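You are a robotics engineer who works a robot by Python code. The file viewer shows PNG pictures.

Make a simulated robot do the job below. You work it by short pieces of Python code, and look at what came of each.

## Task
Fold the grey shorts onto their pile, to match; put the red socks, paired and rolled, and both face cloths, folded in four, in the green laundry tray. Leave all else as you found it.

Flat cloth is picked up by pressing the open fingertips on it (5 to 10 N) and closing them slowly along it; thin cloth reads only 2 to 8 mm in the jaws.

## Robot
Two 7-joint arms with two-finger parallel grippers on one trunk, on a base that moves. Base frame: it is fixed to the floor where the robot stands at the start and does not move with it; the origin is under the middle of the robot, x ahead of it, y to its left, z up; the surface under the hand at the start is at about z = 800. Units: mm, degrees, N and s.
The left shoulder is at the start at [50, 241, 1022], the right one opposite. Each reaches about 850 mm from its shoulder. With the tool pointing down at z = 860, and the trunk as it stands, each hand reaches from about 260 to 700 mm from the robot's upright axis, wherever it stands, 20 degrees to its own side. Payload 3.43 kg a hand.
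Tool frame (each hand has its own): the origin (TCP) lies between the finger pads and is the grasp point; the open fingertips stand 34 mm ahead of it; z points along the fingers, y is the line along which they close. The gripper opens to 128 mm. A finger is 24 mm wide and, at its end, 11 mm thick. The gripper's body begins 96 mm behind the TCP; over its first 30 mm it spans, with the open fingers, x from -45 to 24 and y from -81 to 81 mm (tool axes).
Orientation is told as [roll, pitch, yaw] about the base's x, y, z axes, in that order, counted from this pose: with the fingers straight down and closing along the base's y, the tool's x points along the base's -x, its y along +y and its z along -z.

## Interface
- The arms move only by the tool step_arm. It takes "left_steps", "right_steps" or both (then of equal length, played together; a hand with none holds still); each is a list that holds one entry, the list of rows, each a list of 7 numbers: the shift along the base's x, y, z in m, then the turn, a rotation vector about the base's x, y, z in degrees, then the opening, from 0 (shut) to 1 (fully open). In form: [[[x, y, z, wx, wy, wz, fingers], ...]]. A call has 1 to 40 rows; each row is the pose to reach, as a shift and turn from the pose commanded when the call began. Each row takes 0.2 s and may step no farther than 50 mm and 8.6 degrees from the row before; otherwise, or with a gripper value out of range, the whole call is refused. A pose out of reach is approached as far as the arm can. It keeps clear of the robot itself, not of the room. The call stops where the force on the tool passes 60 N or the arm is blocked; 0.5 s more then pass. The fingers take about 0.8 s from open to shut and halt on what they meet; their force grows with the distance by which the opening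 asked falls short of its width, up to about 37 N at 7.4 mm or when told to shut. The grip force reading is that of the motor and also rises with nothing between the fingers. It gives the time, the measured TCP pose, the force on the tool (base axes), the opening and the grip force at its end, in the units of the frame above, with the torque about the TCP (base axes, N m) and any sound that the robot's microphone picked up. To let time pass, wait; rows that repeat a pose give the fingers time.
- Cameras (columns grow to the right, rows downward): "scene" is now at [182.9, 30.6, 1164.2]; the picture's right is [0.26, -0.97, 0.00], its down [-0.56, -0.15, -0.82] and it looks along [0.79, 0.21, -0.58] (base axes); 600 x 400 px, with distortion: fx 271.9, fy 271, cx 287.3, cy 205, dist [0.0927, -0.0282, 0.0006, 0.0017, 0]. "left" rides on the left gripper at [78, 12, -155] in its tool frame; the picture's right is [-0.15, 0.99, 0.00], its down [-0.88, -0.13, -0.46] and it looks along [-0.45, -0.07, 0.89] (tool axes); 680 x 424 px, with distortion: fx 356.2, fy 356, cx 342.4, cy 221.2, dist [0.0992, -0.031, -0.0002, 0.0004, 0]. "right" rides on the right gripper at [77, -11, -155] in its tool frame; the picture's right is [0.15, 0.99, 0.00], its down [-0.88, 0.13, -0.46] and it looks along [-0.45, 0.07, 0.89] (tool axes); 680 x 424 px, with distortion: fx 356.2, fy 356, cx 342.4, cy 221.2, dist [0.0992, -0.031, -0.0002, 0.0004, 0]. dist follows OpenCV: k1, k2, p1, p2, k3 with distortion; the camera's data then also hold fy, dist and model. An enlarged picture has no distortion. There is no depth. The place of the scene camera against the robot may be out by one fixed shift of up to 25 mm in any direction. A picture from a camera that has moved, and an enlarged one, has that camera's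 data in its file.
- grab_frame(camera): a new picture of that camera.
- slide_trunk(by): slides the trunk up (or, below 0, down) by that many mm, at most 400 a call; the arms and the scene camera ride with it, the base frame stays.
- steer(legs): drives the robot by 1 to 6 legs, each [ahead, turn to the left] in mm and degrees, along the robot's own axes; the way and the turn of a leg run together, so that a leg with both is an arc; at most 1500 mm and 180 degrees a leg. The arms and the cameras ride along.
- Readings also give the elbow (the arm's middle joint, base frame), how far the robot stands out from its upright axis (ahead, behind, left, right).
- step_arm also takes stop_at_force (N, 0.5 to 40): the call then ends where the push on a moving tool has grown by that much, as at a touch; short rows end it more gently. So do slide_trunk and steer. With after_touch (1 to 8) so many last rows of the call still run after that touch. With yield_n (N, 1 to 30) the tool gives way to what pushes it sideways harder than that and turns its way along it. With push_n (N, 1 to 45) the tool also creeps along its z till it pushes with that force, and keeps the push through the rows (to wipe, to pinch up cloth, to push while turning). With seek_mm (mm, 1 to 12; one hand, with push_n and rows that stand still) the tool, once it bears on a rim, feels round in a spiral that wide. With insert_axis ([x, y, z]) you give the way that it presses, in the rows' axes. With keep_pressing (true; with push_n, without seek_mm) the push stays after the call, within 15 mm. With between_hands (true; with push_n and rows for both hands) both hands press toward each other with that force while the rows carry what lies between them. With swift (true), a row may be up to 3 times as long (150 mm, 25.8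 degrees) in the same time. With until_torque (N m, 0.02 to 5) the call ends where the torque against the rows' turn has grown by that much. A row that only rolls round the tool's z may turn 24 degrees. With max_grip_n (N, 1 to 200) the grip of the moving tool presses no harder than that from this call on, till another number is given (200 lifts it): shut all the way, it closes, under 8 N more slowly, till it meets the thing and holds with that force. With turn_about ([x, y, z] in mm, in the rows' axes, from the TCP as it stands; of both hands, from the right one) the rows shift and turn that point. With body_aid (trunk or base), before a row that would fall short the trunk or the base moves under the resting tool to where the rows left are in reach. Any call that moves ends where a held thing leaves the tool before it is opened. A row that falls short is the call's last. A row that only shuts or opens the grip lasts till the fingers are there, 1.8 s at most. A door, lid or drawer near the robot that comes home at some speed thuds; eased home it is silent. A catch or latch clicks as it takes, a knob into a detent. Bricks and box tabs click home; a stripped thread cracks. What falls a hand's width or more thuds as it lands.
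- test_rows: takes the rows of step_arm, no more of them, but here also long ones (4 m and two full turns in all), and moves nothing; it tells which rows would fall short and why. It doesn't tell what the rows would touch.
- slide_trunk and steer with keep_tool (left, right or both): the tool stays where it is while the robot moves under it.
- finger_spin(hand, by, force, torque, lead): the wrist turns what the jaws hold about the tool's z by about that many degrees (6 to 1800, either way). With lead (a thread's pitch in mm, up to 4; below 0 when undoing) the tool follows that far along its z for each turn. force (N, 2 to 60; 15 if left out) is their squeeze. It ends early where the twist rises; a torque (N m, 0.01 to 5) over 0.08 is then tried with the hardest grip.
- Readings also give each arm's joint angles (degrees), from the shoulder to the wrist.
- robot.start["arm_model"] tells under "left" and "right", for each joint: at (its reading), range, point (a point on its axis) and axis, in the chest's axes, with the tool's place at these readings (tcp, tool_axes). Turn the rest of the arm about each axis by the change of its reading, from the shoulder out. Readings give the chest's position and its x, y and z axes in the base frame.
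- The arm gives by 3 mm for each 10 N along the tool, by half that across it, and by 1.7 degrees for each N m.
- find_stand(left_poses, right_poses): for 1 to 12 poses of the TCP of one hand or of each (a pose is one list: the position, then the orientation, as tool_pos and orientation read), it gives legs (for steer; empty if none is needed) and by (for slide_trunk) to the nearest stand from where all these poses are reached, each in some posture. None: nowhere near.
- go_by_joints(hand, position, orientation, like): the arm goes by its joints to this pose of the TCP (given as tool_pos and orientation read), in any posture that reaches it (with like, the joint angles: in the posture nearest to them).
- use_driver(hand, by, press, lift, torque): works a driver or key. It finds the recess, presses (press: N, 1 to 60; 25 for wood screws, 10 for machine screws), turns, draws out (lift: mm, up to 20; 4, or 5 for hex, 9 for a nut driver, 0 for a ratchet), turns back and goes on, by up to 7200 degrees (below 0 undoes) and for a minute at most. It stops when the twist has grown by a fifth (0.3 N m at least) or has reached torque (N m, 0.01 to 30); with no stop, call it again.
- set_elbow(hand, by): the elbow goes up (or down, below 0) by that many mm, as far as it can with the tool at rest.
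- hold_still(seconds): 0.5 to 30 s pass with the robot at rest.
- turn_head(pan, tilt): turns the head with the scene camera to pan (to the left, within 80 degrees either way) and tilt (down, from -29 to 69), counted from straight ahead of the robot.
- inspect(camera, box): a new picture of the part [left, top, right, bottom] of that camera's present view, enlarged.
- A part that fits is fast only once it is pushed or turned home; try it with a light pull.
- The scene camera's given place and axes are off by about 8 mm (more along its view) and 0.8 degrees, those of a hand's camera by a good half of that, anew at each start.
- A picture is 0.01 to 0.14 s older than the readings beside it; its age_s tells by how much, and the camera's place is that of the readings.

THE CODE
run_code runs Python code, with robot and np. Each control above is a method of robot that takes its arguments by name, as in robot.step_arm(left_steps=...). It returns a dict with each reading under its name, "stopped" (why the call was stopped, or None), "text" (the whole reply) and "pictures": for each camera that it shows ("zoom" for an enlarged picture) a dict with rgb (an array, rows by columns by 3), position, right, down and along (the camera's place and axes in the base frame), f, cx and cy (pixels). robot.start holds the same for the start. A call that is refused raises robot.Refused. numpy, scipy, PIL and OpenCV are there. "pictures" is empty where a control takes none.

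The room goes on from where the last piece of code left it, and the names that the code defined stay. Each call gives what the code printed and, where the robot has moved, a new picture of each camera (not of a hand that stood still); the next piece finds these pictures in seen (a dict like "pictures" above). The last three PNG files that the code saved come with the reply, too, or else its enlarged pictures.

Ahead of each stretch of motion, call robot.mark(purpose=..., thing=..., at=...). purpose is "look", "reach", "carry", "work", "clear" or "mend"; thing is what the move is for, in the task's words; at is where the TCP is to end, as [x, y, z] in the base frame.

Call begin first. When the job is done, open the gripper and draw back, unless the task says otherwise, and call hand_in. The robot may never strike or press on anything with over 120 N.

Request:
begin()

```text
The code runs in /workdir/runs/start0.
time: 0.0
left_tool_pos: [547.7, 296.0, 974.5]
left_orientation: [0.2, 0.0, 0.1]
left_wrist_force: [0.0, 0.0, 0.0]
left_moment: [0.0, 0.0, 0.0]
left_gripper_width: 128.0
left_gripper_force: 0.0
left_joint angles: [119.2, 37.0, -106.0, 65.5, -70.1, 101.6, -152.7]
left_elbow: [279.0, 413.0, 1144.0]
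right_tool_pos: [555.8, -241.5, 1004.3]
right_orientation: [0.0, 0.0, 0.1]
right_wrist_force: [0.0, 0.0, 0.0]
right_moment: [0.0, 0.0, 0.0]
right_gripper_width: 128.0
right_gripper_force: 0.0
right_joint angles: [123.4, 27.3, -111.3, 58.9, -62.4, 101.2, -151.3]
right_elbow: [291.0, -367.0, 1173.0]
trunk travel left (down, up): [-194.0, 207.0]
robot x, y, heading: [-0.9, -0.2, -0.1]
stands out: [600.0, 280.0, 480.0, 440.0]
chest position: [0.0, -0.0, 1022.4]
chest axes: [[1.0, 0.0, 0.0], [0.0, 1.0, 0.0], [0.0, 0.0, 1.0]]
head pan, tilt: [15.2, 35.2]
at 0 s; pictures: scene, right, left
```

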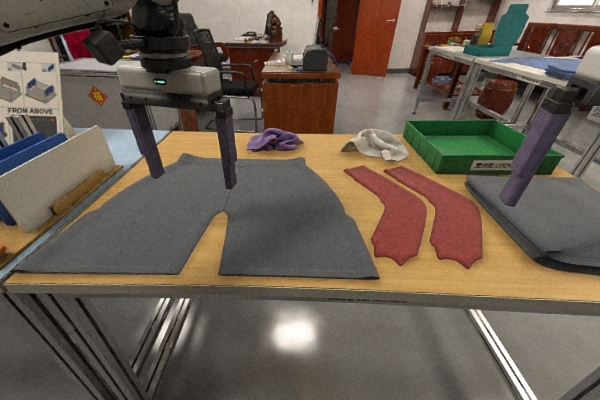

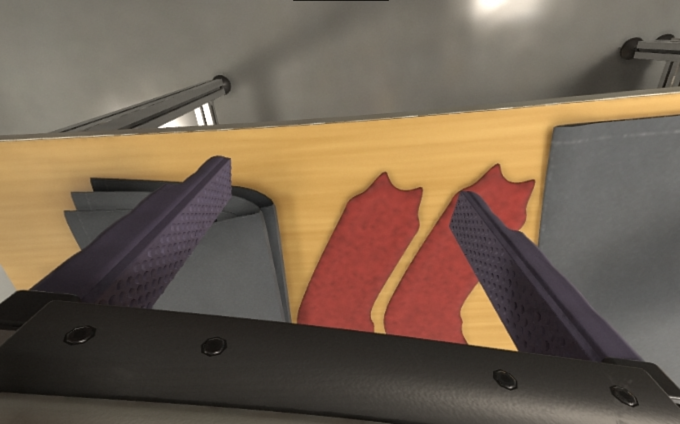

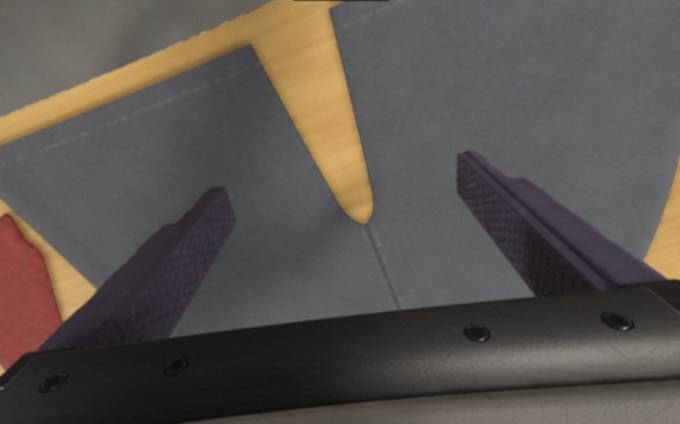

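```python
import os, json
print(robot.start.keys())
for k,v in robot.start['pictures'].items():
    print(k,{a:(b if a!='rgb' else b.shape) for a,b in v.items()})
print(robot.start['arm_model'])
from PIL import Image
r1=robot.inspect(camera='scene',box=[0,100,300,300])
r2=robot.inspect(camera='scene',box=[230,100,530,300])
r3=robot.inspect(camera='scene',box=[400,100,600,300])
print(r1['text'])
print({a:(b if a!='rgb' else b.shape) for a,b in r1['pictures']['zoom'].items()})
```

```text
dict_keys(['stopped', 'text', 'time', 'left_tool_pos', 'left_orientation', 'left_wrist_force', 'left_moment', 'left_gripper_width', 'left_gripper_force', 'left_joint angles', 'left_elbow', 'right_tool_pos', 'right_orientation', 'right_wrist_force', 'right_moment', 'right_gripper_width', 'right_gripper_force', 'right_joint angles', 'right_elbow', 'trunk travel left (down, up)', 'robot x, y, heading', 'stands out', 'chest position', 'chest axes', 'head pan, tilt', 'pictures', 'arm_model'])
scene {'position': array([ 182.9,   30.6, 1164.2]), 'right': array([ 0.2617, -0.9651,  0.    ]), 'down': array([-0.557 , -0.151 , -0.8167]), 'along': array([ 0.7882,  0.2137, -0.5771]), 'f': 271.9, 'cx': 287.3, 'cy': 205.0, 'fy': 271.0, 'dist': array([ 0.0927, -0.0282,  0.0006,  0.0017,  0.    ]), 'model': 'radial', 'age_s': 0.02, 'rgb': (400, 600, 3)}
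right {'position': array([ 478.1, -252.8, 1160. ]), 'right': array([-1.485e-01,  9.890e-01, -3.000e-04]), 'down': array([0.8803, 0.1323, 0.4555]), 'along': array([ 0.4505,  0.0674, -0.8902]), 'f': 356.2, 'cx': 342.4, 'cy': 221.2, 'fy': 356.0, 'dist': array([ 0.0992, -0.031 , -0.0002,  0.0004,  0.    ]), 'model': 'radial', 'age_s': 0.025, 'rgb': (424, 680, 3)}
left {'position': array([ 470.2,  307.5, 1131.1]), 'right': array([0.1439, 0.9896, 0.0026]), 'down': array([ 0.8806, -0.1293,  0.456 ]), 'along': array([ 0.4516, -0.0633, -0.89  ]), 'f': 356.2, 'cx': 342.4, 'cy': 221.2, 'fy': 356.0, 'dist': array([ 0.0992, -0.031 , -0.0002,  0.0004,  0.    ]), 'model': 'radial', 'age_s': 0.043, 'rgb': (424, 680, 3)}
{'left': {'at': [119.16, 37.04, -105.96, 65.48, -70.07, 101.59, -152.71], 'range': [[-66.0, 170.0], [-23.0, 147.0], [-147.0, 147.0], [2.0, 144.0], [-164.0, 164.0], [-115.0, 115.0], [-172.0, 172.0]], 'point': [[50.0, 176.8, 0.0], [50.0, 241.2, 0.0], [114.8, 297.2, 36.2], [278.9, 412.5, 121.4], [369.9, 386.8, 147.3], [547.6, 295.4, 188.1], [547.6, 295.5, 133.1]], 'axis': [[0.0, -1.0, 0.0], [-0.4873, 0.0, 0.8732], [-0.697, -0.6024, -0.389], [0.3239, 0.2195, -0.9203], [-0.8713, 0.4483, -0.1997], [0.457, 0.8894, 0.0026], [-0.0002, -0.0028, 1.0]], 'slides': [False, False, False, False, False, False, False], 'tcp': [547.7, 296.0, -47.9], 'tool_axes': [[-1.0, -0.0016, -0.0002], [-0.0016, 1.0, 0.0028], [0.0002, 0.0028, -1.0]]}, 'right': {'at': [123.44, 27.29, -111.35, 58.9, -62.37, 101.24, -151.3], 'range': [[-66.0, 170.0], [-23.0, 147.0], [-147.0, 147.0], [2.0, 144.0], [-164.0, 164.0], [-115.0, 115.0], [-172.0, 172.0]], 'point': [[50.0, -176.7, 0.0], [50.0, -241.1, 0.0], [119.0, -283.8, 45.5], [291.0, -366.7, 150.4], [380.5, -337.8, 178.2], [556.0, -241.5, 217.8], [555.9, -241.5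, 162.8]], 'axis': [[0.0, -1.0, 0.0], [0.551, 0.0, -0.8345], [0.7416, -0.4584, 0.4897], [-0.374, 0.3235, 0.8692], [0.8599, 0.472, 0.1943], [-0.4812, 0.8766, 0.0003], [-0.0007, -0.0001, -1.0]], 'slides': [False, False, False, False, False, False, False], 'tcp': [555.8, -241.5, -18.2], 'tool_axes': [[-1.0, -0.0011, 0.0007], [-0.0011, 1.0, -0.0001], [-0.0007, -0.0001, -1.0]]}}
2.00 times; it has an f, cx and cy of its own
{'position': array([ 182.9,   30.6, 1164.2]), 'right': array([ 0.2617, -0.9651,  0.    ]), 'down': array([-0.557 , -0.151 , -0.8167]), 'along': array([ 0.7882,  0.2137, -0.5771]), 'f': 542.7, 'cx': 558.0, 'cy': 207.6, 'age_s': 0.02, 'rgb': (396, 600, 3)}
at 0 s; pictures: 002_zoom.png, 003_zoom.png, 004_zoom.png
```

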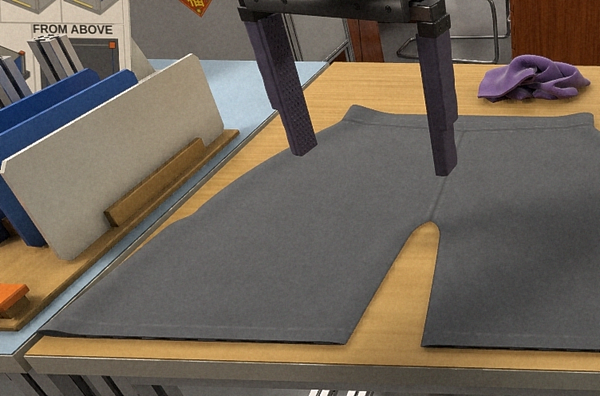

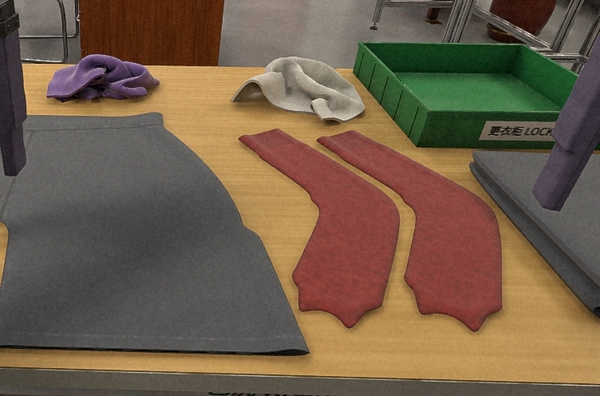

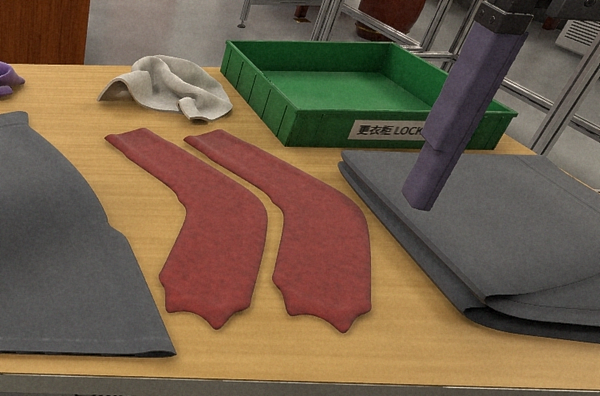

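```python
robot.mark(purpose='look',thing='pile of shorts',at=[555.8,-241.5,1004.3])
S0=robot.start['pictures']
r=robot.turn_head(pan=-25,tilt=42)
print(r['text'])
S1=r['pictures'].get('scene') or robot.grab_frame(camera='scene')['pictures']['scene']
print({a:(b if a!='rgb' else b.shape) for a,b in S1.items()})
```

```text
time: 1.5
left_tool_pos: [547.7, 296.0, 974.5]
left_orientation: [0.2, 0.0, 0.1]
left_wrist_force: [0.0, 0.0, -0.1]
left_moment: [0.0, 0.0, 0.0]
left_gripper_width: 128.0
left_gripper_force: 0.0
left_joint angles: [119.2, 37.0, -106.0, 65.5, -70.1, 101.6, -152.7]
left_elbow: [279.0, 413.0, 1144.0]
right_tool_pos: [555.8, -241.5, 1004.2]
right_orientation: [0.0, 0.0, 0.1]
right_wrist_force: [0.0, 0.0, -0.1]
right_moment: [0.0, -0.01, 0.0]
right_gripper_width: 128.0
right_gripper_force: 0.1
right_joint angles: [123.4, 27.3, -111.3, 58.9, -62.4, 101.2, -151.3]
right_elbow: [291.0, -367.0, 1173.0]
trunk travel left (down, up): [-194.0, 207.0]
robot x, y, heading: [-0.9, -0.2, -0.1]
stands out: [600.0, 280.0, 480.0, 440.0]
chest position: [0.0, -0.0, 1022.4]
chest axes: [[1.0, 0.0, 0.0], [0.0, 1.0, 0.0], [0.0, 0.0, 1.0]]
head pan, tilt: [-25.1, 42.0]
{'position': array([ 169.6,  -46.5, 1150.7]), 'right': array([-0.4235, -0.9059,  0.    ]), 'down': array([-0.6064,  0.2835, -0.7429]), 'along': array([ 0.673 , -0.3147, -0.6694]), 'f': 271.9, 'cx': 287.3, 'cy': 205.0, 'fy': 271.0, 'dist': array([ 0.0927, -0.0282,  0.0006,  0.0017,  0.    ]), 'model': 'radial', 'age_s': 0.019, 'rgb': (400, 600, 3)}
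at 1 s; pictures: scene
```

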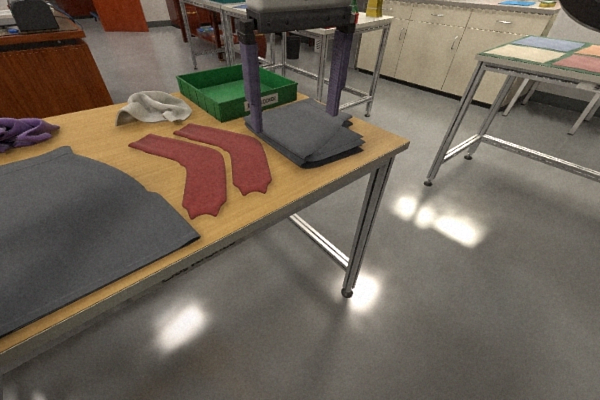

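```python
import cv2
def K_of(p):
    return np.array([[p['f'],0,p['cx']],[0,p.get('fy',p['f']),p['cy']],[0,0,1.]])
def R_of(p):
    return np.array([p['right'],p['down'],p['along']],float)
def proj(p,P):
    P=np.asarray(P,float).reshape(-1,3)
    c=(P-p['position'])@R_of(p).T
    x=c[:,0]/c[:,2]; y=c[:,1]/c[:,2]
    d=p.get('dist',None)
    if d is not None:
        r2=x*x+y*y
        k=1+d[0]*r2+d[1]*r2*r2+d[4]*r2**3
        xd=x*k+2*d[2]*x*y+d[3]*(r2+2*x*x); yd=y*k+d[2]*(r2+2*y*y)+2*d[3]*x*y
        bad=(r2>2.6)
        x,y=xd,yd
        x=np.where(bad,1e3,x)
    u=p['f']*x+p['cx']; v=p.get('fy',p['f'])*y+p['cy']
    u=np.where(c[:,2]<=0,-1e4,u)
    return np.stack([u,v],1)
def ray(p,uv):
    uv=np.asarray(uv,float).reshape(-1,1,2)
    d=p.get('dist',None)
    n=cv2.undistortPoints(uv,K_of(p),np.asarray(d,float) if d is not None else np.zeros(5)).reshape(-1,2)
    v=np.c_[n,np.ones(len(n))]@R_of(p)
    return v/np.linalg.norm(v,axis=1,keepdims=True)
def back(p,uv,z=800):
    v=ray(p,uv); t=(z-p['position'][2])/v[:,2]
    return p['position']+v*t[:,None]
def ortho(p,xr=(300,1100),yr=(-650,750),z=800,s=1.0,grid=100):
    xs=np.arange(xr[1],xr[0],-1/s); ys=np.arange(yr[1],yr[0],-1/s)
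    Y,X=np.meshgrid(ys,xs)
    uv=proj(p,np.c_[X.ravel(),Y.ravel(),np.full(X.size,z)]).astype(np.float32)
    im=cv2.remap(np.ascontiguousarray(p['rgb']),uv[:,0].reshape(X.shape),uv[:,1].reshape(X.shape),cv2.INTER_CUBIC)
    if grid:
        im=drawgrid(im,xr,yr,s,grid)
    return im
def drawgrid(im,xr,yr,s,grid):
    im=im.copy(); ov=im.copy()
    for x in range(int(np.ceil(xr[0]/grid)*grid),int(xr[1])+1,grid):
        r=int(round((xr[1]-x)*s)); cv2.line(ov,(0,r),(im.shape[1],r),(0,255,255),1)
    for y in range(int(np.ceil(yr[0]/grid)*grid),int(yr[1])+1,grid):
        c=int(round((yr[1]-y)*s)); cv2.line(ov,(c,0),(c,im.shape[0]),(0,255,255),1)
    im=cv2.addWeighted(im,0.7,ov,0.3,0)
    for x in range(int(np.ceil(xr[0]/grid)*grid),int(xr[1])+1,grid):
        r=int(round((xr[1]-x)*s)); cv2.putText(im,str(x),(2,r-2),0,0.4,(255,255,0),1)
    for y in range(int(np.ceil(yr[0]/grid)*grid),int(yr[1])+1,grid):
        c=int(round((yr[1]-y)*s)); cv2.putText(im,str(y),(c+2,12),0,0.4,(255,255,0),1)
    return im
def save(im,n): Image.fromarray(im).save(n)
z1=robot.inspect(camera='scene',box=[230,80,380,180])['pictures']['zoom']
save(z1['rgb'],'pile.png')
save(ortho(S0['scene']),'o0.png'); save(ortho(S1),'o1.png')
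```

```text
at 1 s; pictures: pile.png, o0.png, o1.png
```

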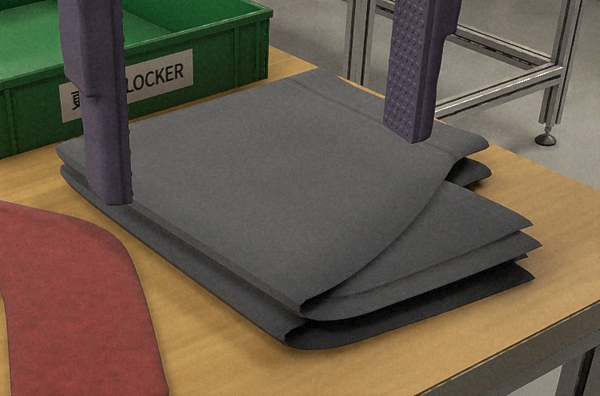

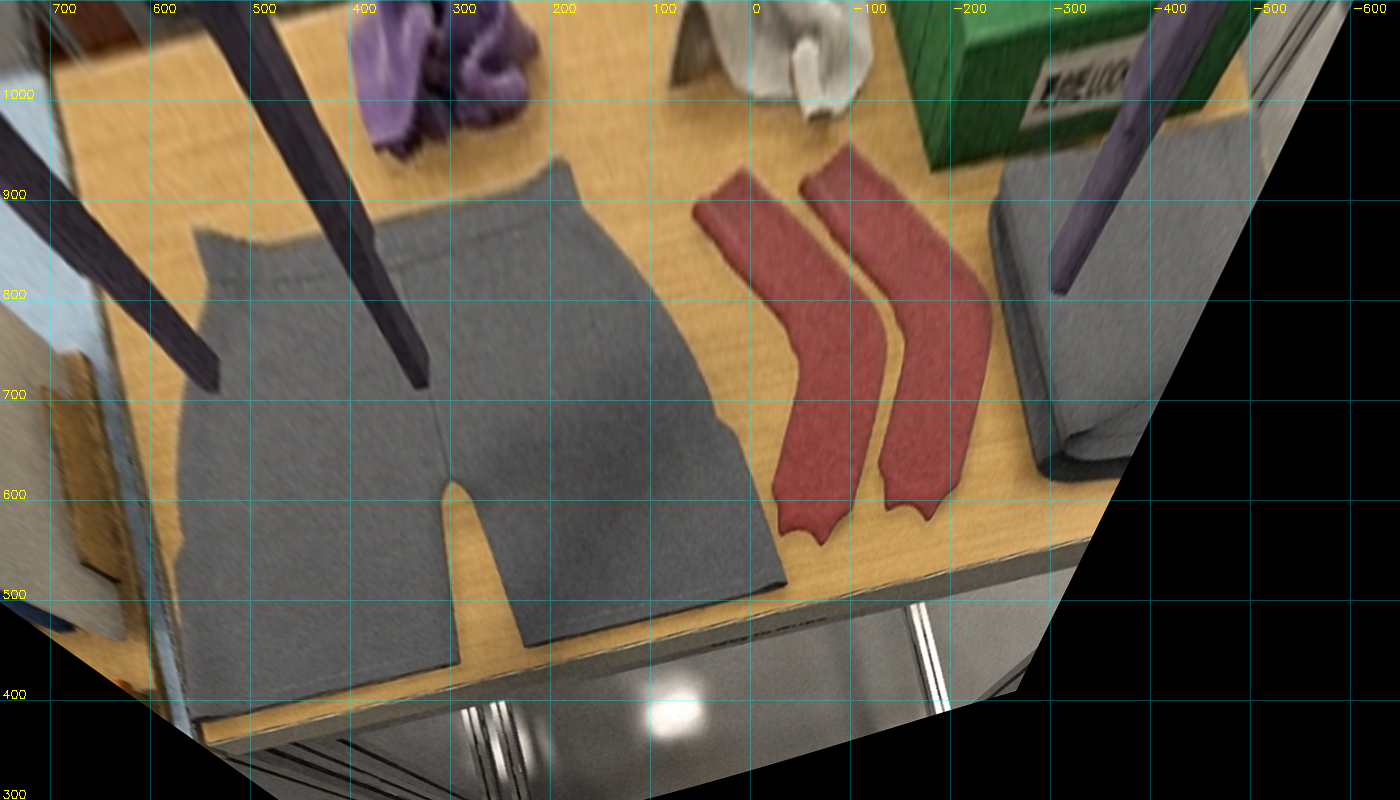

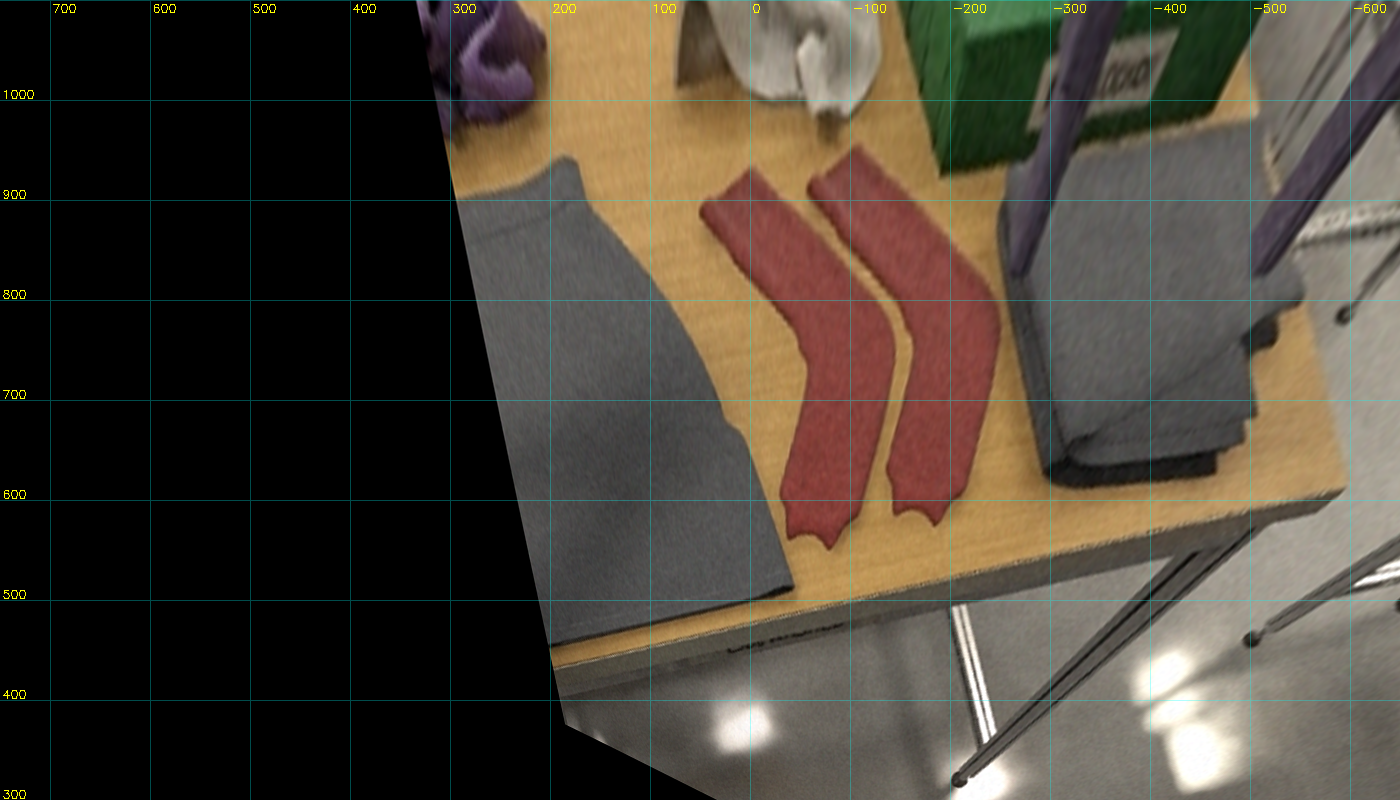

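```python
import time
def zoom(cam,box):
    return robot.inspect(camera=cam,box=[int(b) for b in box])['pictures']['zoom']
za=zoom('scene',[280,100,380,170]); zb=zoom('scene',[105,75,205,140]); zc=zoom('scene',[170,55,310,130])
save(za['rgb'],'a.png'); save(zb['rgb'],'b.png'); save(zc['rgb'],'c.png')
print(za['rgb'].shape)
```

```text
(396, 600, 3)
at 1 s; pictures: a.png, b.png, c.png
```

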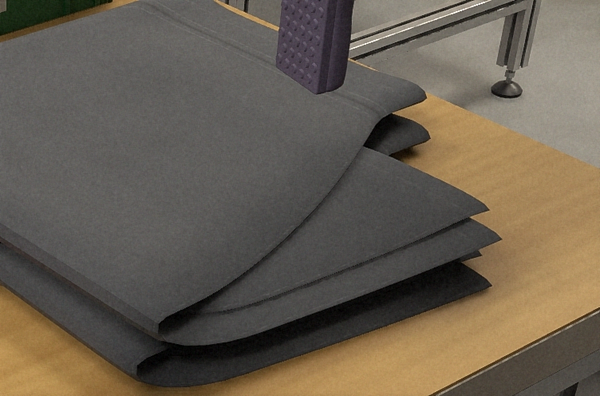

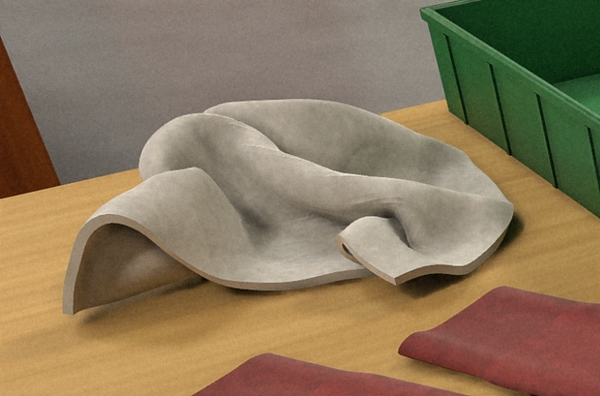

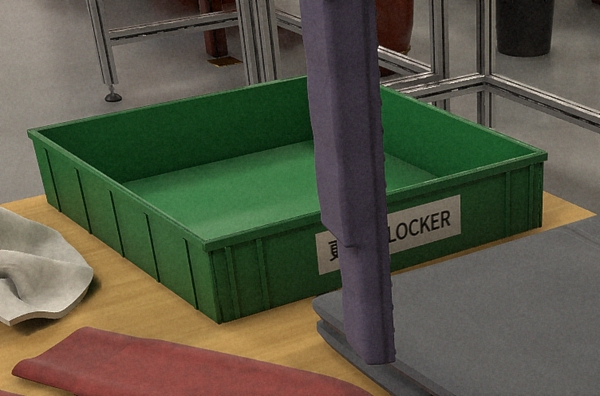

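```python
zd=zoom('right',[30,140,330,340]); ze=zoom('scene',[0,95,90,165]); zf=zoom('right',[280,140,580,340])
save(zd['rgb'],'a.png'); save(ze['rgb'],'b.png'); save(zf['rgb'],'c.png')
```

```text
at 1 s; pictures: a.png, b.png, c.png
```

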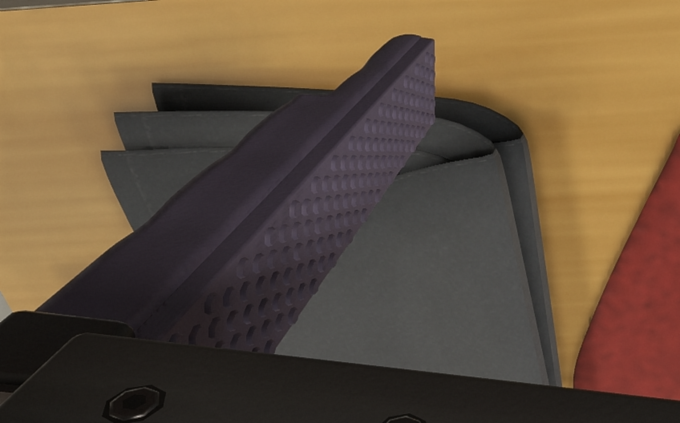

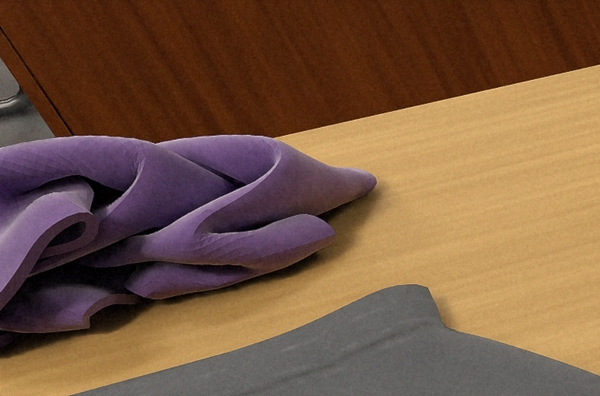

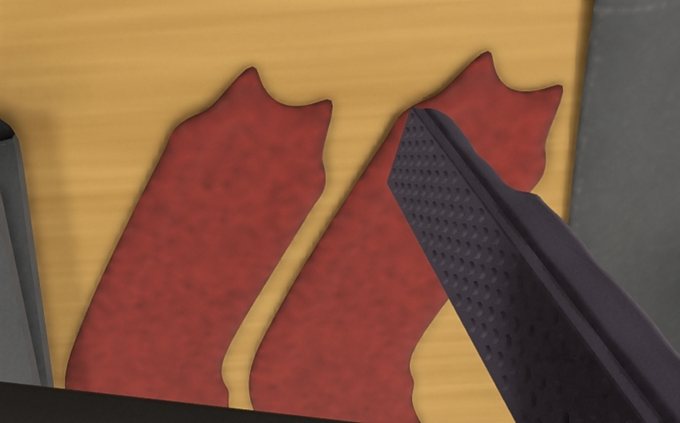

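```python
robot.mark(purpose='look',thing='floor and table edge ahead of the base',at=[555.8,-241.5,1004.3])
r=robot.turn_head(pan=10,tilt=69)
S2=r['pictures']['scene']
print({a:(b if a!='rgb' else b.shape) for a,b in S2.items()})
save(cv2.resize(S2['rgb'],None,fx=2,fy=2,interpolation=cv2.INTER_CUBIC),'a.png')
save(ortho(S2),'o0.png')
print(robot.find_stand(left_poses=[[1030,300,830,0,0,0]]))
```

```text
Traceback (most recent call last):
  File "code6", line 3, in <module>
    S2=r['pictures']['scene']
       ~~~~~~~~~~~~~^^^^^^^^^
KeyError: 'scene'
at 3 s; pictures: scene
```

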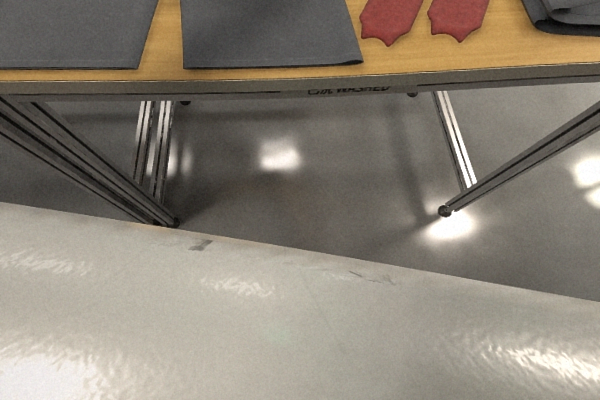

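```python
S2=seen['scene']
print({a:(b if a!='rgb' else b.shape) for a,b in S2.items()})
save(ortho(S2),'o0.png')
save(ortho(S2,xr=(-100,1300),yr=(-900,1000),z=0,s=0.6),'o1.png')
for P in ([1030,300,830,0,0,0],[1030,-20,830,0,0,0],[965,186,830,0,0,0],[1100,-300,900,0,0,0]):
    r=robot.find_stand(left_poses=[P]); print(P,r['text'])
r=robot.find_stand(right_poses=[[1100,-300,900,0,0,0]]); print(r['text'])
```

```text
{'position': array([ 137.7,   12.1, 1108.2]), 'right': array([ 0.1748, -0.9846,  0.    ]), 'down': array([-0.9177, -0.163 , -0.3623]), 'along': array([ 0.3567,  0.0633, -0.9321]), 'f': 271.9, 'cx': 287.3, 'cy': 205.0, 'fy': 271.0, 'dist': array([ 0.0927, -0.0282,  0.0006,  0.0017,  0.    ]), 'model': 'radial', 'age_s': 0.024, 'rgb': (400, 600, 3)}
[1030, 300, 830, 0, 0, 0] legs: [[300.0, 0.0], [0.0, -60.0]]
by: -100.0
[1030, -20, 830, 0, 0, 0] legs: [[0.0, -14.0], [309.2, 0.0], [0.0, -46.0]]
by: 0.0
[965, 186, 830, 0, 0, 0] legs: [[0.0, -14.0], [309.2, 0.0], [0.0, -16.0]]
by: 0.0
[1100, -300, 900, 0, 0, 0] legs: [[0.0, -45.0], [530.3, 0.0], [0.0, -15.0]]
by: 0.0
legs: [[0.0, -45.0], [530.3, 0.0], [0.0, 135.0]]
by: 0.0
at 3 s; pictures: scene, o0.png, o1.png
```

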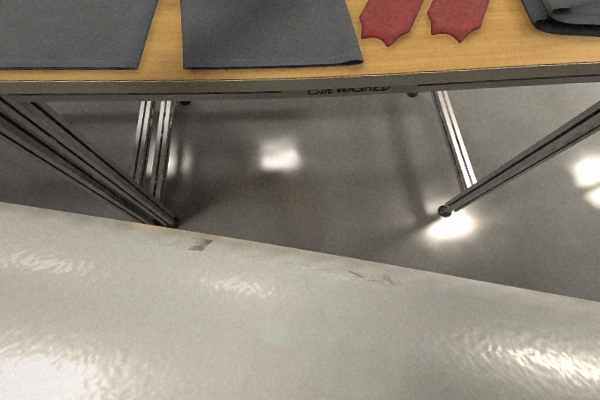

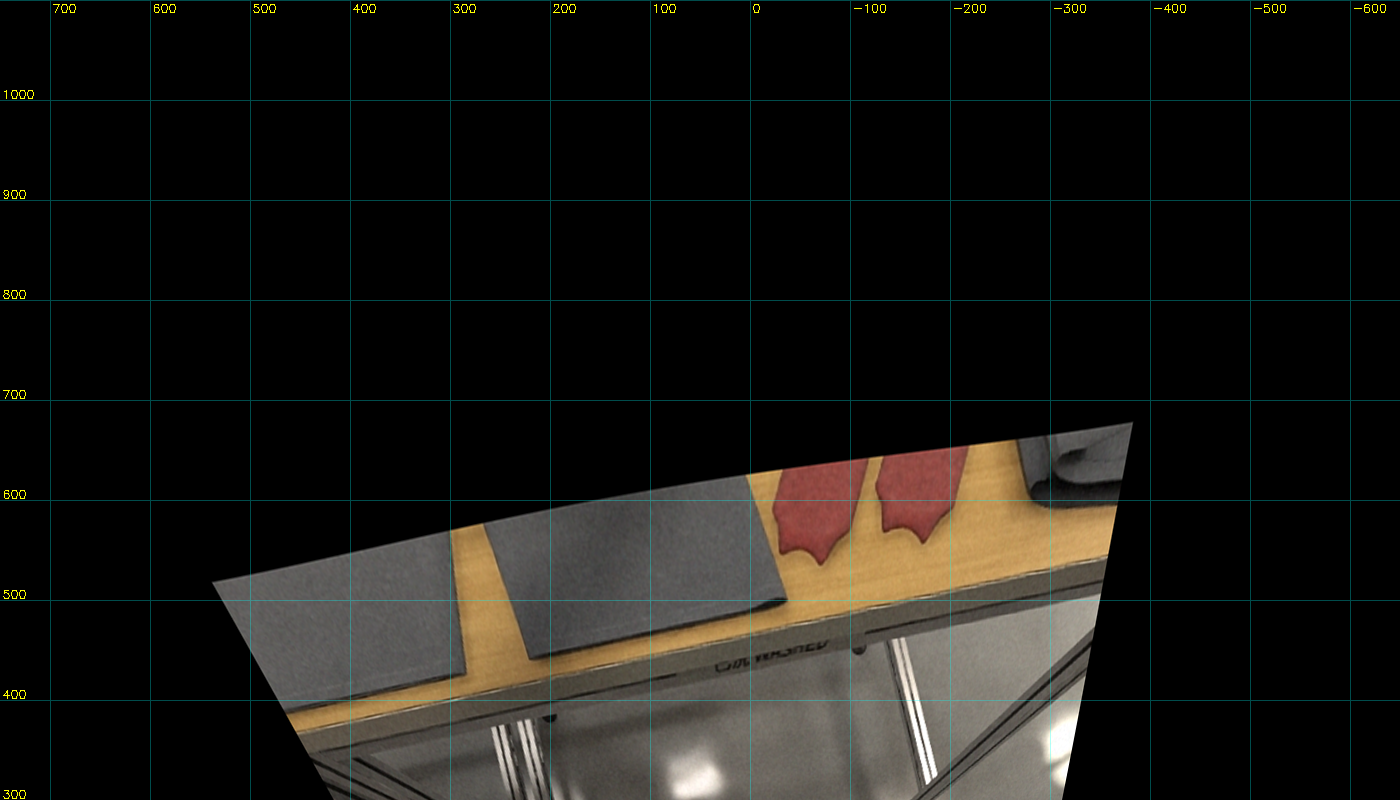

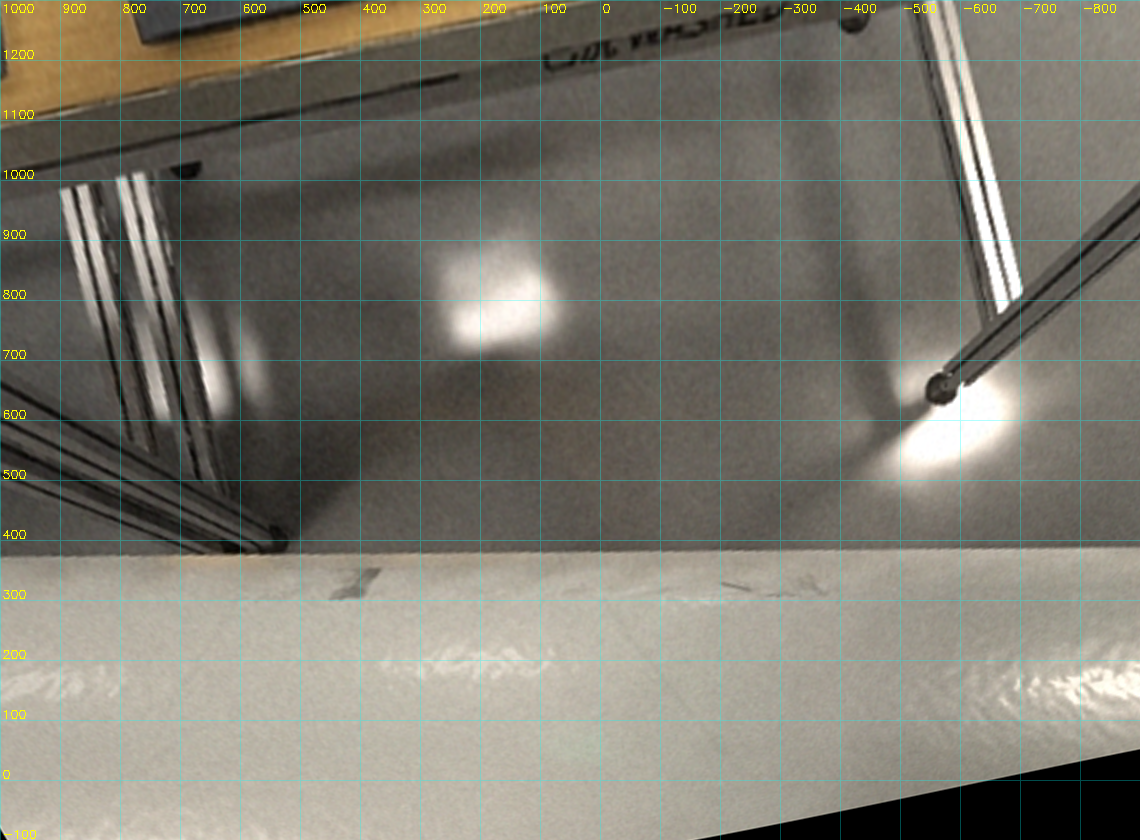

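```python
from scipy.spatial.transform import Rotation as Rot, Slerp
R0=np.diag([-1.,1,-1])
def R_from(o): return Rot.from_euler('xyz',o,degrees=True).as_matrix()@R0
def o_from(R): return Rot.from_matrix(R@R0.T).as_euler('xyz',degrees=True)
def state():
    return robot.grab_frame(camera='scene')
st=state(); print(st.keys())
LAST=dict(robot.start)
def pose(h,r=None):
    r=r or LAST
    return np.array(r[h+'_tool_pos'],float),R_from(r[h+'_orientation'])
def row(p0,Ra,p,R,g):
    return [*(np.asarray(p)-p0)/1000,*Rot.from_matrix(R@Ra.T).as_rotvec(degrees=True),float(g)]
p0,Ra=pose('right')
for z in (900,800,700,500):
    rows=[row(p0,Ra,[x,-20,z],Ra,0.0) for x in (400,300,280,260,240,220,200,180,160,140)]
    t=robot.test_rows(right_steps=[rows]); print(z,t['text'])
```

```text
dict_keys(['stopped', 'text', 'taken', 'pictures'])
900 right hand would fall short: row 5, 6, 7, 8, 9, 10 (row 5: the arm would meet the robot's body; short by 9.0 mm and 0.0 degrees; no clear posture reaches the last pose from here; it does with the base -100.0 mm ahead and 0.0 to the left and the trunk moved by 150.0; with body_aid the robot looks for a place from which the rows are in reach)
800 right hand would fall short: row 5, 6, 7, 8, 9, 10 (row 5: the arm would meet the robot's body; short by 9.0 mm and 0.0 degrees; no clear posture reaches the last pose from here; it does with the base -100.0 mm ahead and 0.0 to the left and the trunk moved by 150.0; with body_aid the robot looks for a place from which the rows are in reach)
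700 right hand would fall short: row 6, 7, 8, 9, 10 (row 6: the arm would meet the robot's body; short by 19.0 mm and 0.0 degrees; no clear posture reaches the last pose from here; it does with the base -100.0 mm ahead and 0.0 to the left; it does with the tool turned by [0.0, 30.0, 0.0] degrees about the base axes; with body_aid the robot looks for a place from which the rows are in reach)
500 right hand would fall short: row 7, 8, 9, 10 (row 7: the arm would meet the robot's body; short by 8.0 mm and 0.0 degrees; no clear posture reaches the last pose from here; it does with the base -100.0 mm ahead and 0.0 to the left; with body_aid the robot looks for a place from which the rows are in reach)
at 3 s; pictures: scene
```

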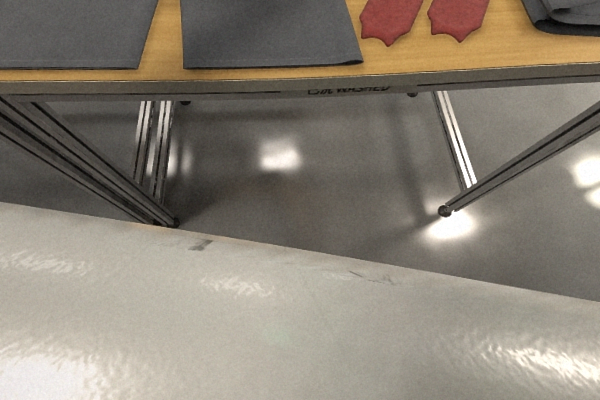

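```python
import re
AM=robot.start['arm_model']
def fk(h,q,full=False):
    m=AM[h]; d=np.radians(np.asarray(q)-np.array(m['at']))
    R=np.eye(3); t=np.zeros(3); pts=[]; axs=[]
    for i in range(7):
        p=R@np.array(m['point'][i])+t; a=R@np.array(m['axis'][i]); a=a/np.linalg.norm(a)
        pts.append(p); axs.append(a)
        Ri=Rot.from_rotvec(a*d[i]).as_matrix()
        R=Ri@R; t=Ri@(t-p)+p
    tcp=R@np.array(m['tcp'])+t; Rt=R@np.array(m['tool_axes']).T
    return (tcp,Rt,np.array(pts),np.array(axs)) if full else (tcp,Rt)
print(fk('right',AM['right']['at']))
for h in ('left','right'):
    tcp,Rt,pts,axs=fk(h,[0,0,0,0,0,0,0],True); print(h,np.round(tcp),np.round(Rt,2),np.round(pts),np.round(axs,2),sep='\n')
p0,Ra=pose('right')
def short(t):
    m=re.search(r'row (\d+): ([^;]*); short by ([\d.]+) mm',t); return m.groups() if m else t
for z in (790,720):
  for y in (0,-60,-120,-180):
    R=R_from([0,50,0])
    rows=[row(p0,Ra,[350,y,z+60],R,0.0)]+[row(p0,Ra,[x,y,z],R,0.0) for x in (260,220,200,180,160,140,120,100,80,60)]
    t=robot.test_rows(right_steps=[rows]); s=short(t['text']); print(z,y,s)
```

```text
(array([ 555.8, -241.5,  -18.2]), array([[-1.0e+00, -1.1e-03, -7.0e-04],
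       [-1.1e-03,  1.0e+00, -1.0e-04],
       [ 7.0e-04, -1.0e-04, -1.0e+00]]))
left
[  50.  241. -846.]
[[-1.  0.  0.]
 [ 0.  1. -0.]
 [-0. -0. -1.]]
[[  50.  177.    0.]
 [  50.  241.    0.]
 [  50.  241.  -93.]
 [  70.  241. -310.]
 [  50.  241. -406.]
 [  50.  241. -610.]
 [  50.  241. -665.]]
[[ 0. -1.  0.]
 [ 1.  0.  0.]
 [-0. -0.  1.]
 [-0. -1. -0.]
 [-0.  0.  1.]
 [-0. -1.  0.]
 [-0.  0.  1.]]
right
[  50. -241. -846.]
[[-1.  0.  0.]
 [ 0.  1.  0.]
 [-0.  0. -1.]]
[[  50. -177.    0.]
 [  50. -241.    0.]
 [  50. -241.  -93.]
 [  70. -241. -310.]
 [  50. -241. -406.]
 [  50. -241. -610.]
 [  50. -241. -665.]]
[[ 0. -1.  0.]
 [-1.  0.  0.]
 [-0.  0. -1.]
 [-0. -1. -0.]
 [-0.  0. -1.]
 [-0. -1. -0.]
 [ 0.  0. -1.]]
790 0 ('6', "the arm would meet the robot's body", '11.0')
790 -60 ('6', "the arm would meet the robot's body", '11.0')
790 -120 ('6', "the arm would meet the robot's body", '11.0')
790 -180 ('6', "the arm would meet the robot's body", '11.0')
720 0 ('8', "the arm would meet the robot's body", '20.0')
720 -60 ('8', "the arm would meet the robot's body", '20.0')
720 -120 ('8', "the arm would meet the robot's body", '20.0')
720 -180 ('8', "the arm would meet the robot's body", '20.0')
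at 3 s; pictures: scene
```

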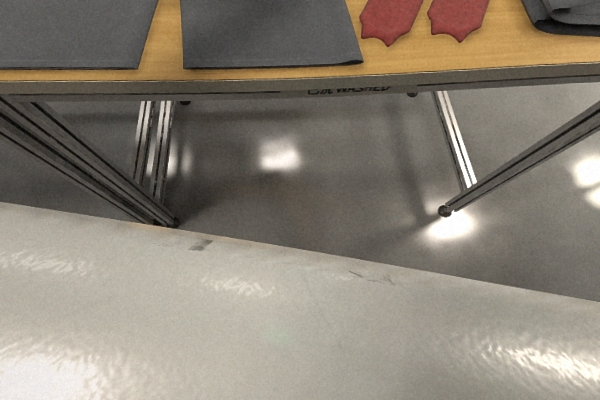

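```python
xs=(260,220,200,180,160,140,120,100,80,60,40)
for z in (860,820,770,750,700,660,620):
  out=[]
  for y in (0,-120,-180,-200,-220):
    R=R_from([0,50,0])
    rows=[row(p0,Ra,[350,y,z+60],R,0.0)]+[row(p0,Ra,[x,y,z],R,0.0) for x in xs]
    t=robot.test_rows(right_steps=[rows]); s=short(t['text'])
    out.append((y,xs[int(s[0])-2]+float(s[2]),s[1][-12:]) if isinstance(s,tuple) else (y,s[:30]))
  print(z,out)
```

```text
860 [(0, 171.0, "robot's body"), (-120, 171.0, "robot's body"), (-180, 171.0, "robot's body"), (-200, 171.0, "robot's body"), (-220, 95.0, 'he shoulder)')]
820 [(0, 171.0, "robot's body"), (-120, 171.0, "robot's body"), (-180, 171.0, "robot's body"), (-200, 171.0, "robot's body"), (-220, 90.0, 'he shoulder)')]
770 [(0, 154.0, "robot's body"), (-120, 154.0, "robot's body"), (-180, 154.0, "robot's body"), (-200, 154.0, "robot's body"), (-220, 134.0, "robot's body")]
750 [(0, 140.0, "robot's body"), (-120, 140.0, "robot's body"), (-180, 140.0, "robot's body"), (-200, 140.0, "robot's body"), (-220, 140.0, "robot's body")]
700 [(0, 140.0, "robot's body"), (-120, 140.0, "robot's body"), (-180, 140.0, "robot's body"), (-200, 140.0, "robot's body"), (-220, 140.0, "robot's body")]
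660 [(0, 140.0, "robot's body"), (-120, 140.0, "robot's body"), (-180, 140.0, "robot's body"), (-200, 140.0, "robot's body"), (-220, 140.0, "robot's body")]
620 [(0, 140.0, "robot's body"), (-120, 140.0, "robot's body"), (-180, 140.0, "robot's body"), (-200, 140.0, "robot's body"), (-220, 140.0, "robot's body")]
at 3 s; pictures: scene
```

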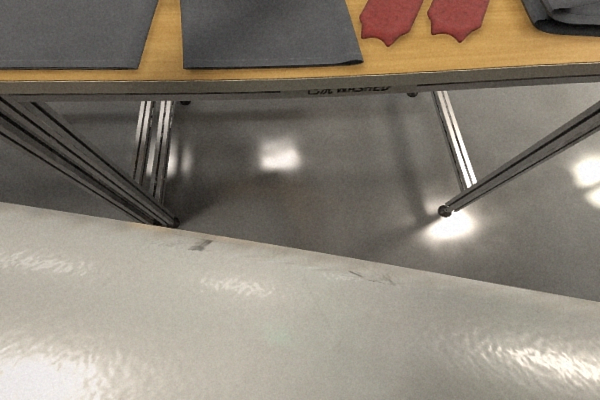

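```python
TH=12.8
def T2B(u,v,z=0.0):
    c,s=np.cos(np.radians(TH)),np.sin(np.radians(TH)); return np.array([u*c-v*s,u*s+v*c,z+0*u])
def B2T(P):
    P=np.asarray(P,float); c,s=np.cos(np.radians(TH)),np.sin(np.radians(TH))
    return np.stack([P[...,0]*c+P[...,1]*s,-P[...,0]*s+P[...,1]*c,P[...,2]],-1)
def orthoT(p,ur=(400,1200),vr=(-750,650),z=800,s=1.0,grid=100):
    us=np.arange(ur[1],ur[0],-1/s); vs=np.arange(vr[1],vr[0],-1/s)
    V,U=np.meshgrid(vs,us)
    P=T2B(U.ravel(),V.ravel(),z).T
    uv=proj(p,P).astype(np.float32)
    im=cv2.remap(np.ascontiguousarray(p['rgb']),uv[:,0].reshape(U.shape),uv[:,1].reshape(U.shape),cv2.INTER_CUBIC)
    return drawgrid(im,ur,vr,s,grid) if grid else im
a=orthoT(S0['left'],ur=(420,760),vr=(-700,600)); b=orthoT(S0['right'],ur=(420,760),vr=(-700,600)); c=orthoT(S0['scene'],ur=(420,760),vr=(-700,600)); d=orthoT(S2,ur=(420,760),vr=(-700,600))
save(np.vstack([a,b,c,d]),'a.png')
```

```text
at 3 s; pictures: a.png
```

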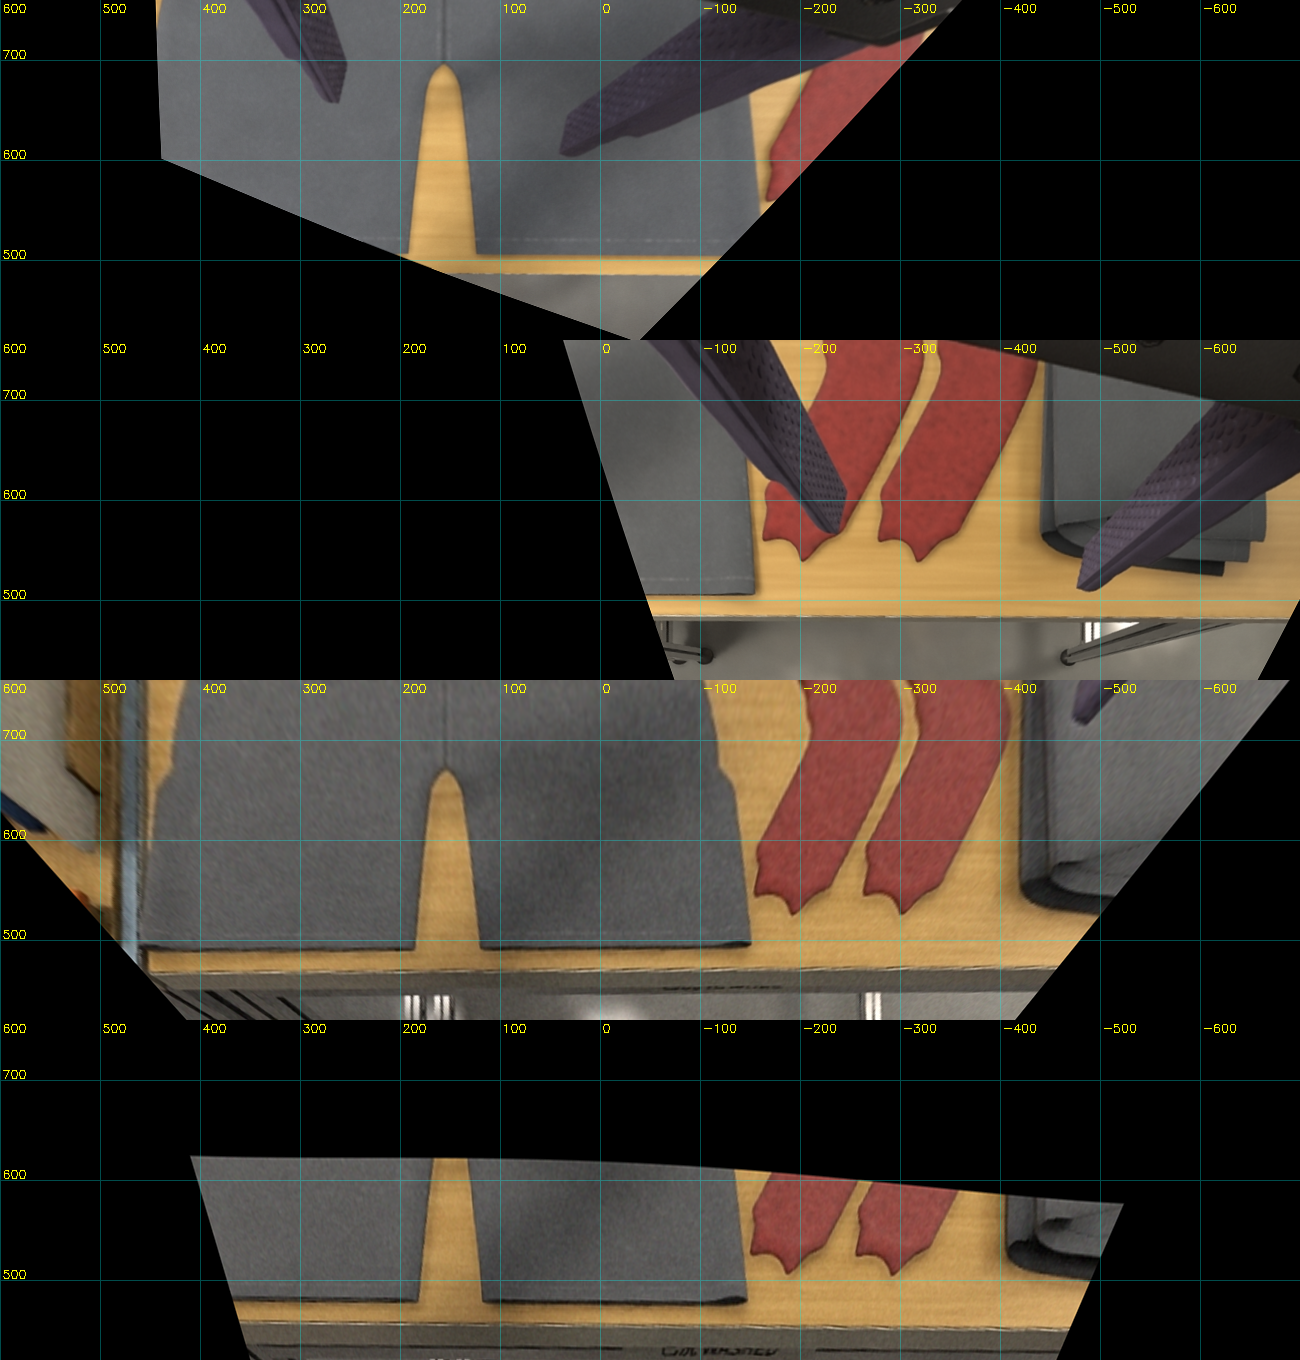

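```python
from scipy.optimize import least_squares
def pixT(p,u,v): return proj(p,T2B(u,v,800))[0]
def pixB(p,x,y): return proj(p,[x,y,800])[0]
obs=[] # (pic,camname,feature,pixel)
def add(p,cam,d,f=pixT):
    for k,(a,b) in d.items(): obs.append((p,cam,k,f(p,a,b)))
add(S0['left'],'left',dict(cr=(696,157),hi_r=(505,124),hi_l=(505,191),s1a=(559,-166)))
add(S0['right'],'right',dict(ho=(505,-155),s1a=(561,-163),s1b=(539,-203),s2a=(559,-279),s2b=(539,-318)))
add(S0['scene'],'scene',dict(cr=(671,155),hi_r=(493,119),hi_l=(493,185),ho=(497,-151),s1a=(546,-154),s1b=(526,-193),s2a=(547,-264),s2b=(526,-301)))
add(S2,'scene',dict(hi_r=(480,117),hi_l=(481,182),ho=(483,-147),s1a=(527,-150),s1b=(506,-187),s2a=(526,-256),s2b=(505,-292)))
add(S1,'scene',dict(ho=(513,-43),s1a=(561,-38),s1b=(551,-79),s2a=(587,-143),s2b=(575,-184),c1=(890,50),c2=(934,-2),c3=(910,-57),c4=(956,-107),w=(944,185)),pixB)
add(S0['scene'],'scene',dict(c1=(890,57),c2=(931,7),c3=(910,-50),c4=(957,-99),w=(942,190)),pixB)
CAL={'scene':np.zeros(9),'left':np.zeros(9),'right':np.zeros(9)}
def cal(p,cam,c=None,head=0.0):
    c=CAL[cam] if c is None else c
    R=R_of(p); q=dict(p)
    q['position']=p['position']+R.T@c[0:3]+Rot.from_euler('z',head,degrees=True).apply(c[6:9])
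    Rn=Rot.from_rotvec(c[3:6],degrees=True).as_matrix()@R
    q['right'],q['down'],q['along']=Rn
    return q
def fingerpts(p,R,w):
    out=[]
    for s in (1,-1):
        for xx,yy in ((12,0),(-12,0),(-12,11),(12,11)):
            out.append(p+R@np.array([xx,s*(w/2+yy),34]))
    return np.array(out)
def overlay(pic,P,col=(255,255,0),sc=1):
    im=cv2.resize(pic['rgb'],None,fx=sc,fy=sc,interpolation=cv2.INTER_CUBIC) if sc!=1 else pic['rgb'].copy()
    for u,v in proj(pic,P):
        if abs(u)<5000: cv2.circle(im,(int(round((u+.5)*sc-.5)),int(round((v+.5)*sc-.5))),2,col,-1)
    return im
feats=sorted({o[2] for o in obs})
def unpack(x):
    C={'scene':x[0:9],'left':np.r_[x[9:15],0,0,0],'right':np.r_[x[15:21],0,0,0]}
    return C,x[21],{k:x[22+2*i:24+2*i] for i,k in enumerate(feats)}
tipobs=[]
def res(x):
    C,zt,F=unpack(x); r=[]
    for p,cam,k,uv in obs: r+=list((proj(cal(p,cam,C[cam]),[*F[k],zt+3])[0]-uv)/0.7)
    for p,cam,P,uv,sg in tipobs: r+=list((proj(cal(p,cam,C[cam]),P)[0]-uv)/sg)
    r+=list(x[0:3]/[4,4,7])+list(x[3:6]/0.5)+list(x[6:9]/12)
    for o in (9,15): r+=list(x[o:o+3]/[2.5,2.5,4])+list(x[o+3:o+6]/0.3)
    r.append((zt-800)/5)
    return np.array(r)
x0=np.zeros(22+2*len(feats)); x0[21]=800
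for p,cam,k,uv in obs: i=feats.index(k); x0[22+2*i:24+2*i]=back(p,uv)[0,:2]
sol=least_squares(res,x0); C,zt,F=unpack(sol.x); print({k:np.round(v,2) for k,v in C.items()},zt,np.sqrt(np.mean(sol.fun**2)))
CAL.update(C)
FP=np.vstack([fingerpts(*pose('left'),128),fingerpts(*pose('right'),128)])
zA=r1['pictures']['zoom']; zB=r3['pictures']['zoom']
save(np.vstack([np.hstack([overlay(cal(zA,'scene'),FP),overlay(cal(zB,'scene'),FP)]),np.hstack([overlay(cal(z1,'scene'),FP),overlay(cal(za,'scene'),FP)])]),'a.png')
save(np.hstack([overlay(cal(S0['left'],'left'),FP[:8]),overlay(cal(S0['right'],'right'),FP[8:])]),'b.png')
```

```text
{'scene': array([ -3.94,   1.61, -11.71,  -0.64,  -0.85,  -0.29,   1.87,   0.89,
        11.26]), 'left': array([ 0.35,  0.84, -1.82,  0.03,  0.08, -0.  ,  0.  ,  0.  ,  0.  ]), 'right': array([-0.24, -1.16,  2.51, -0.06,  0.08, -0.13,  0.  ,  0.  ,  0.  ])} 799.5980664826579 0.669492903686527
at 3 s; pictures: a.png, b.png
```

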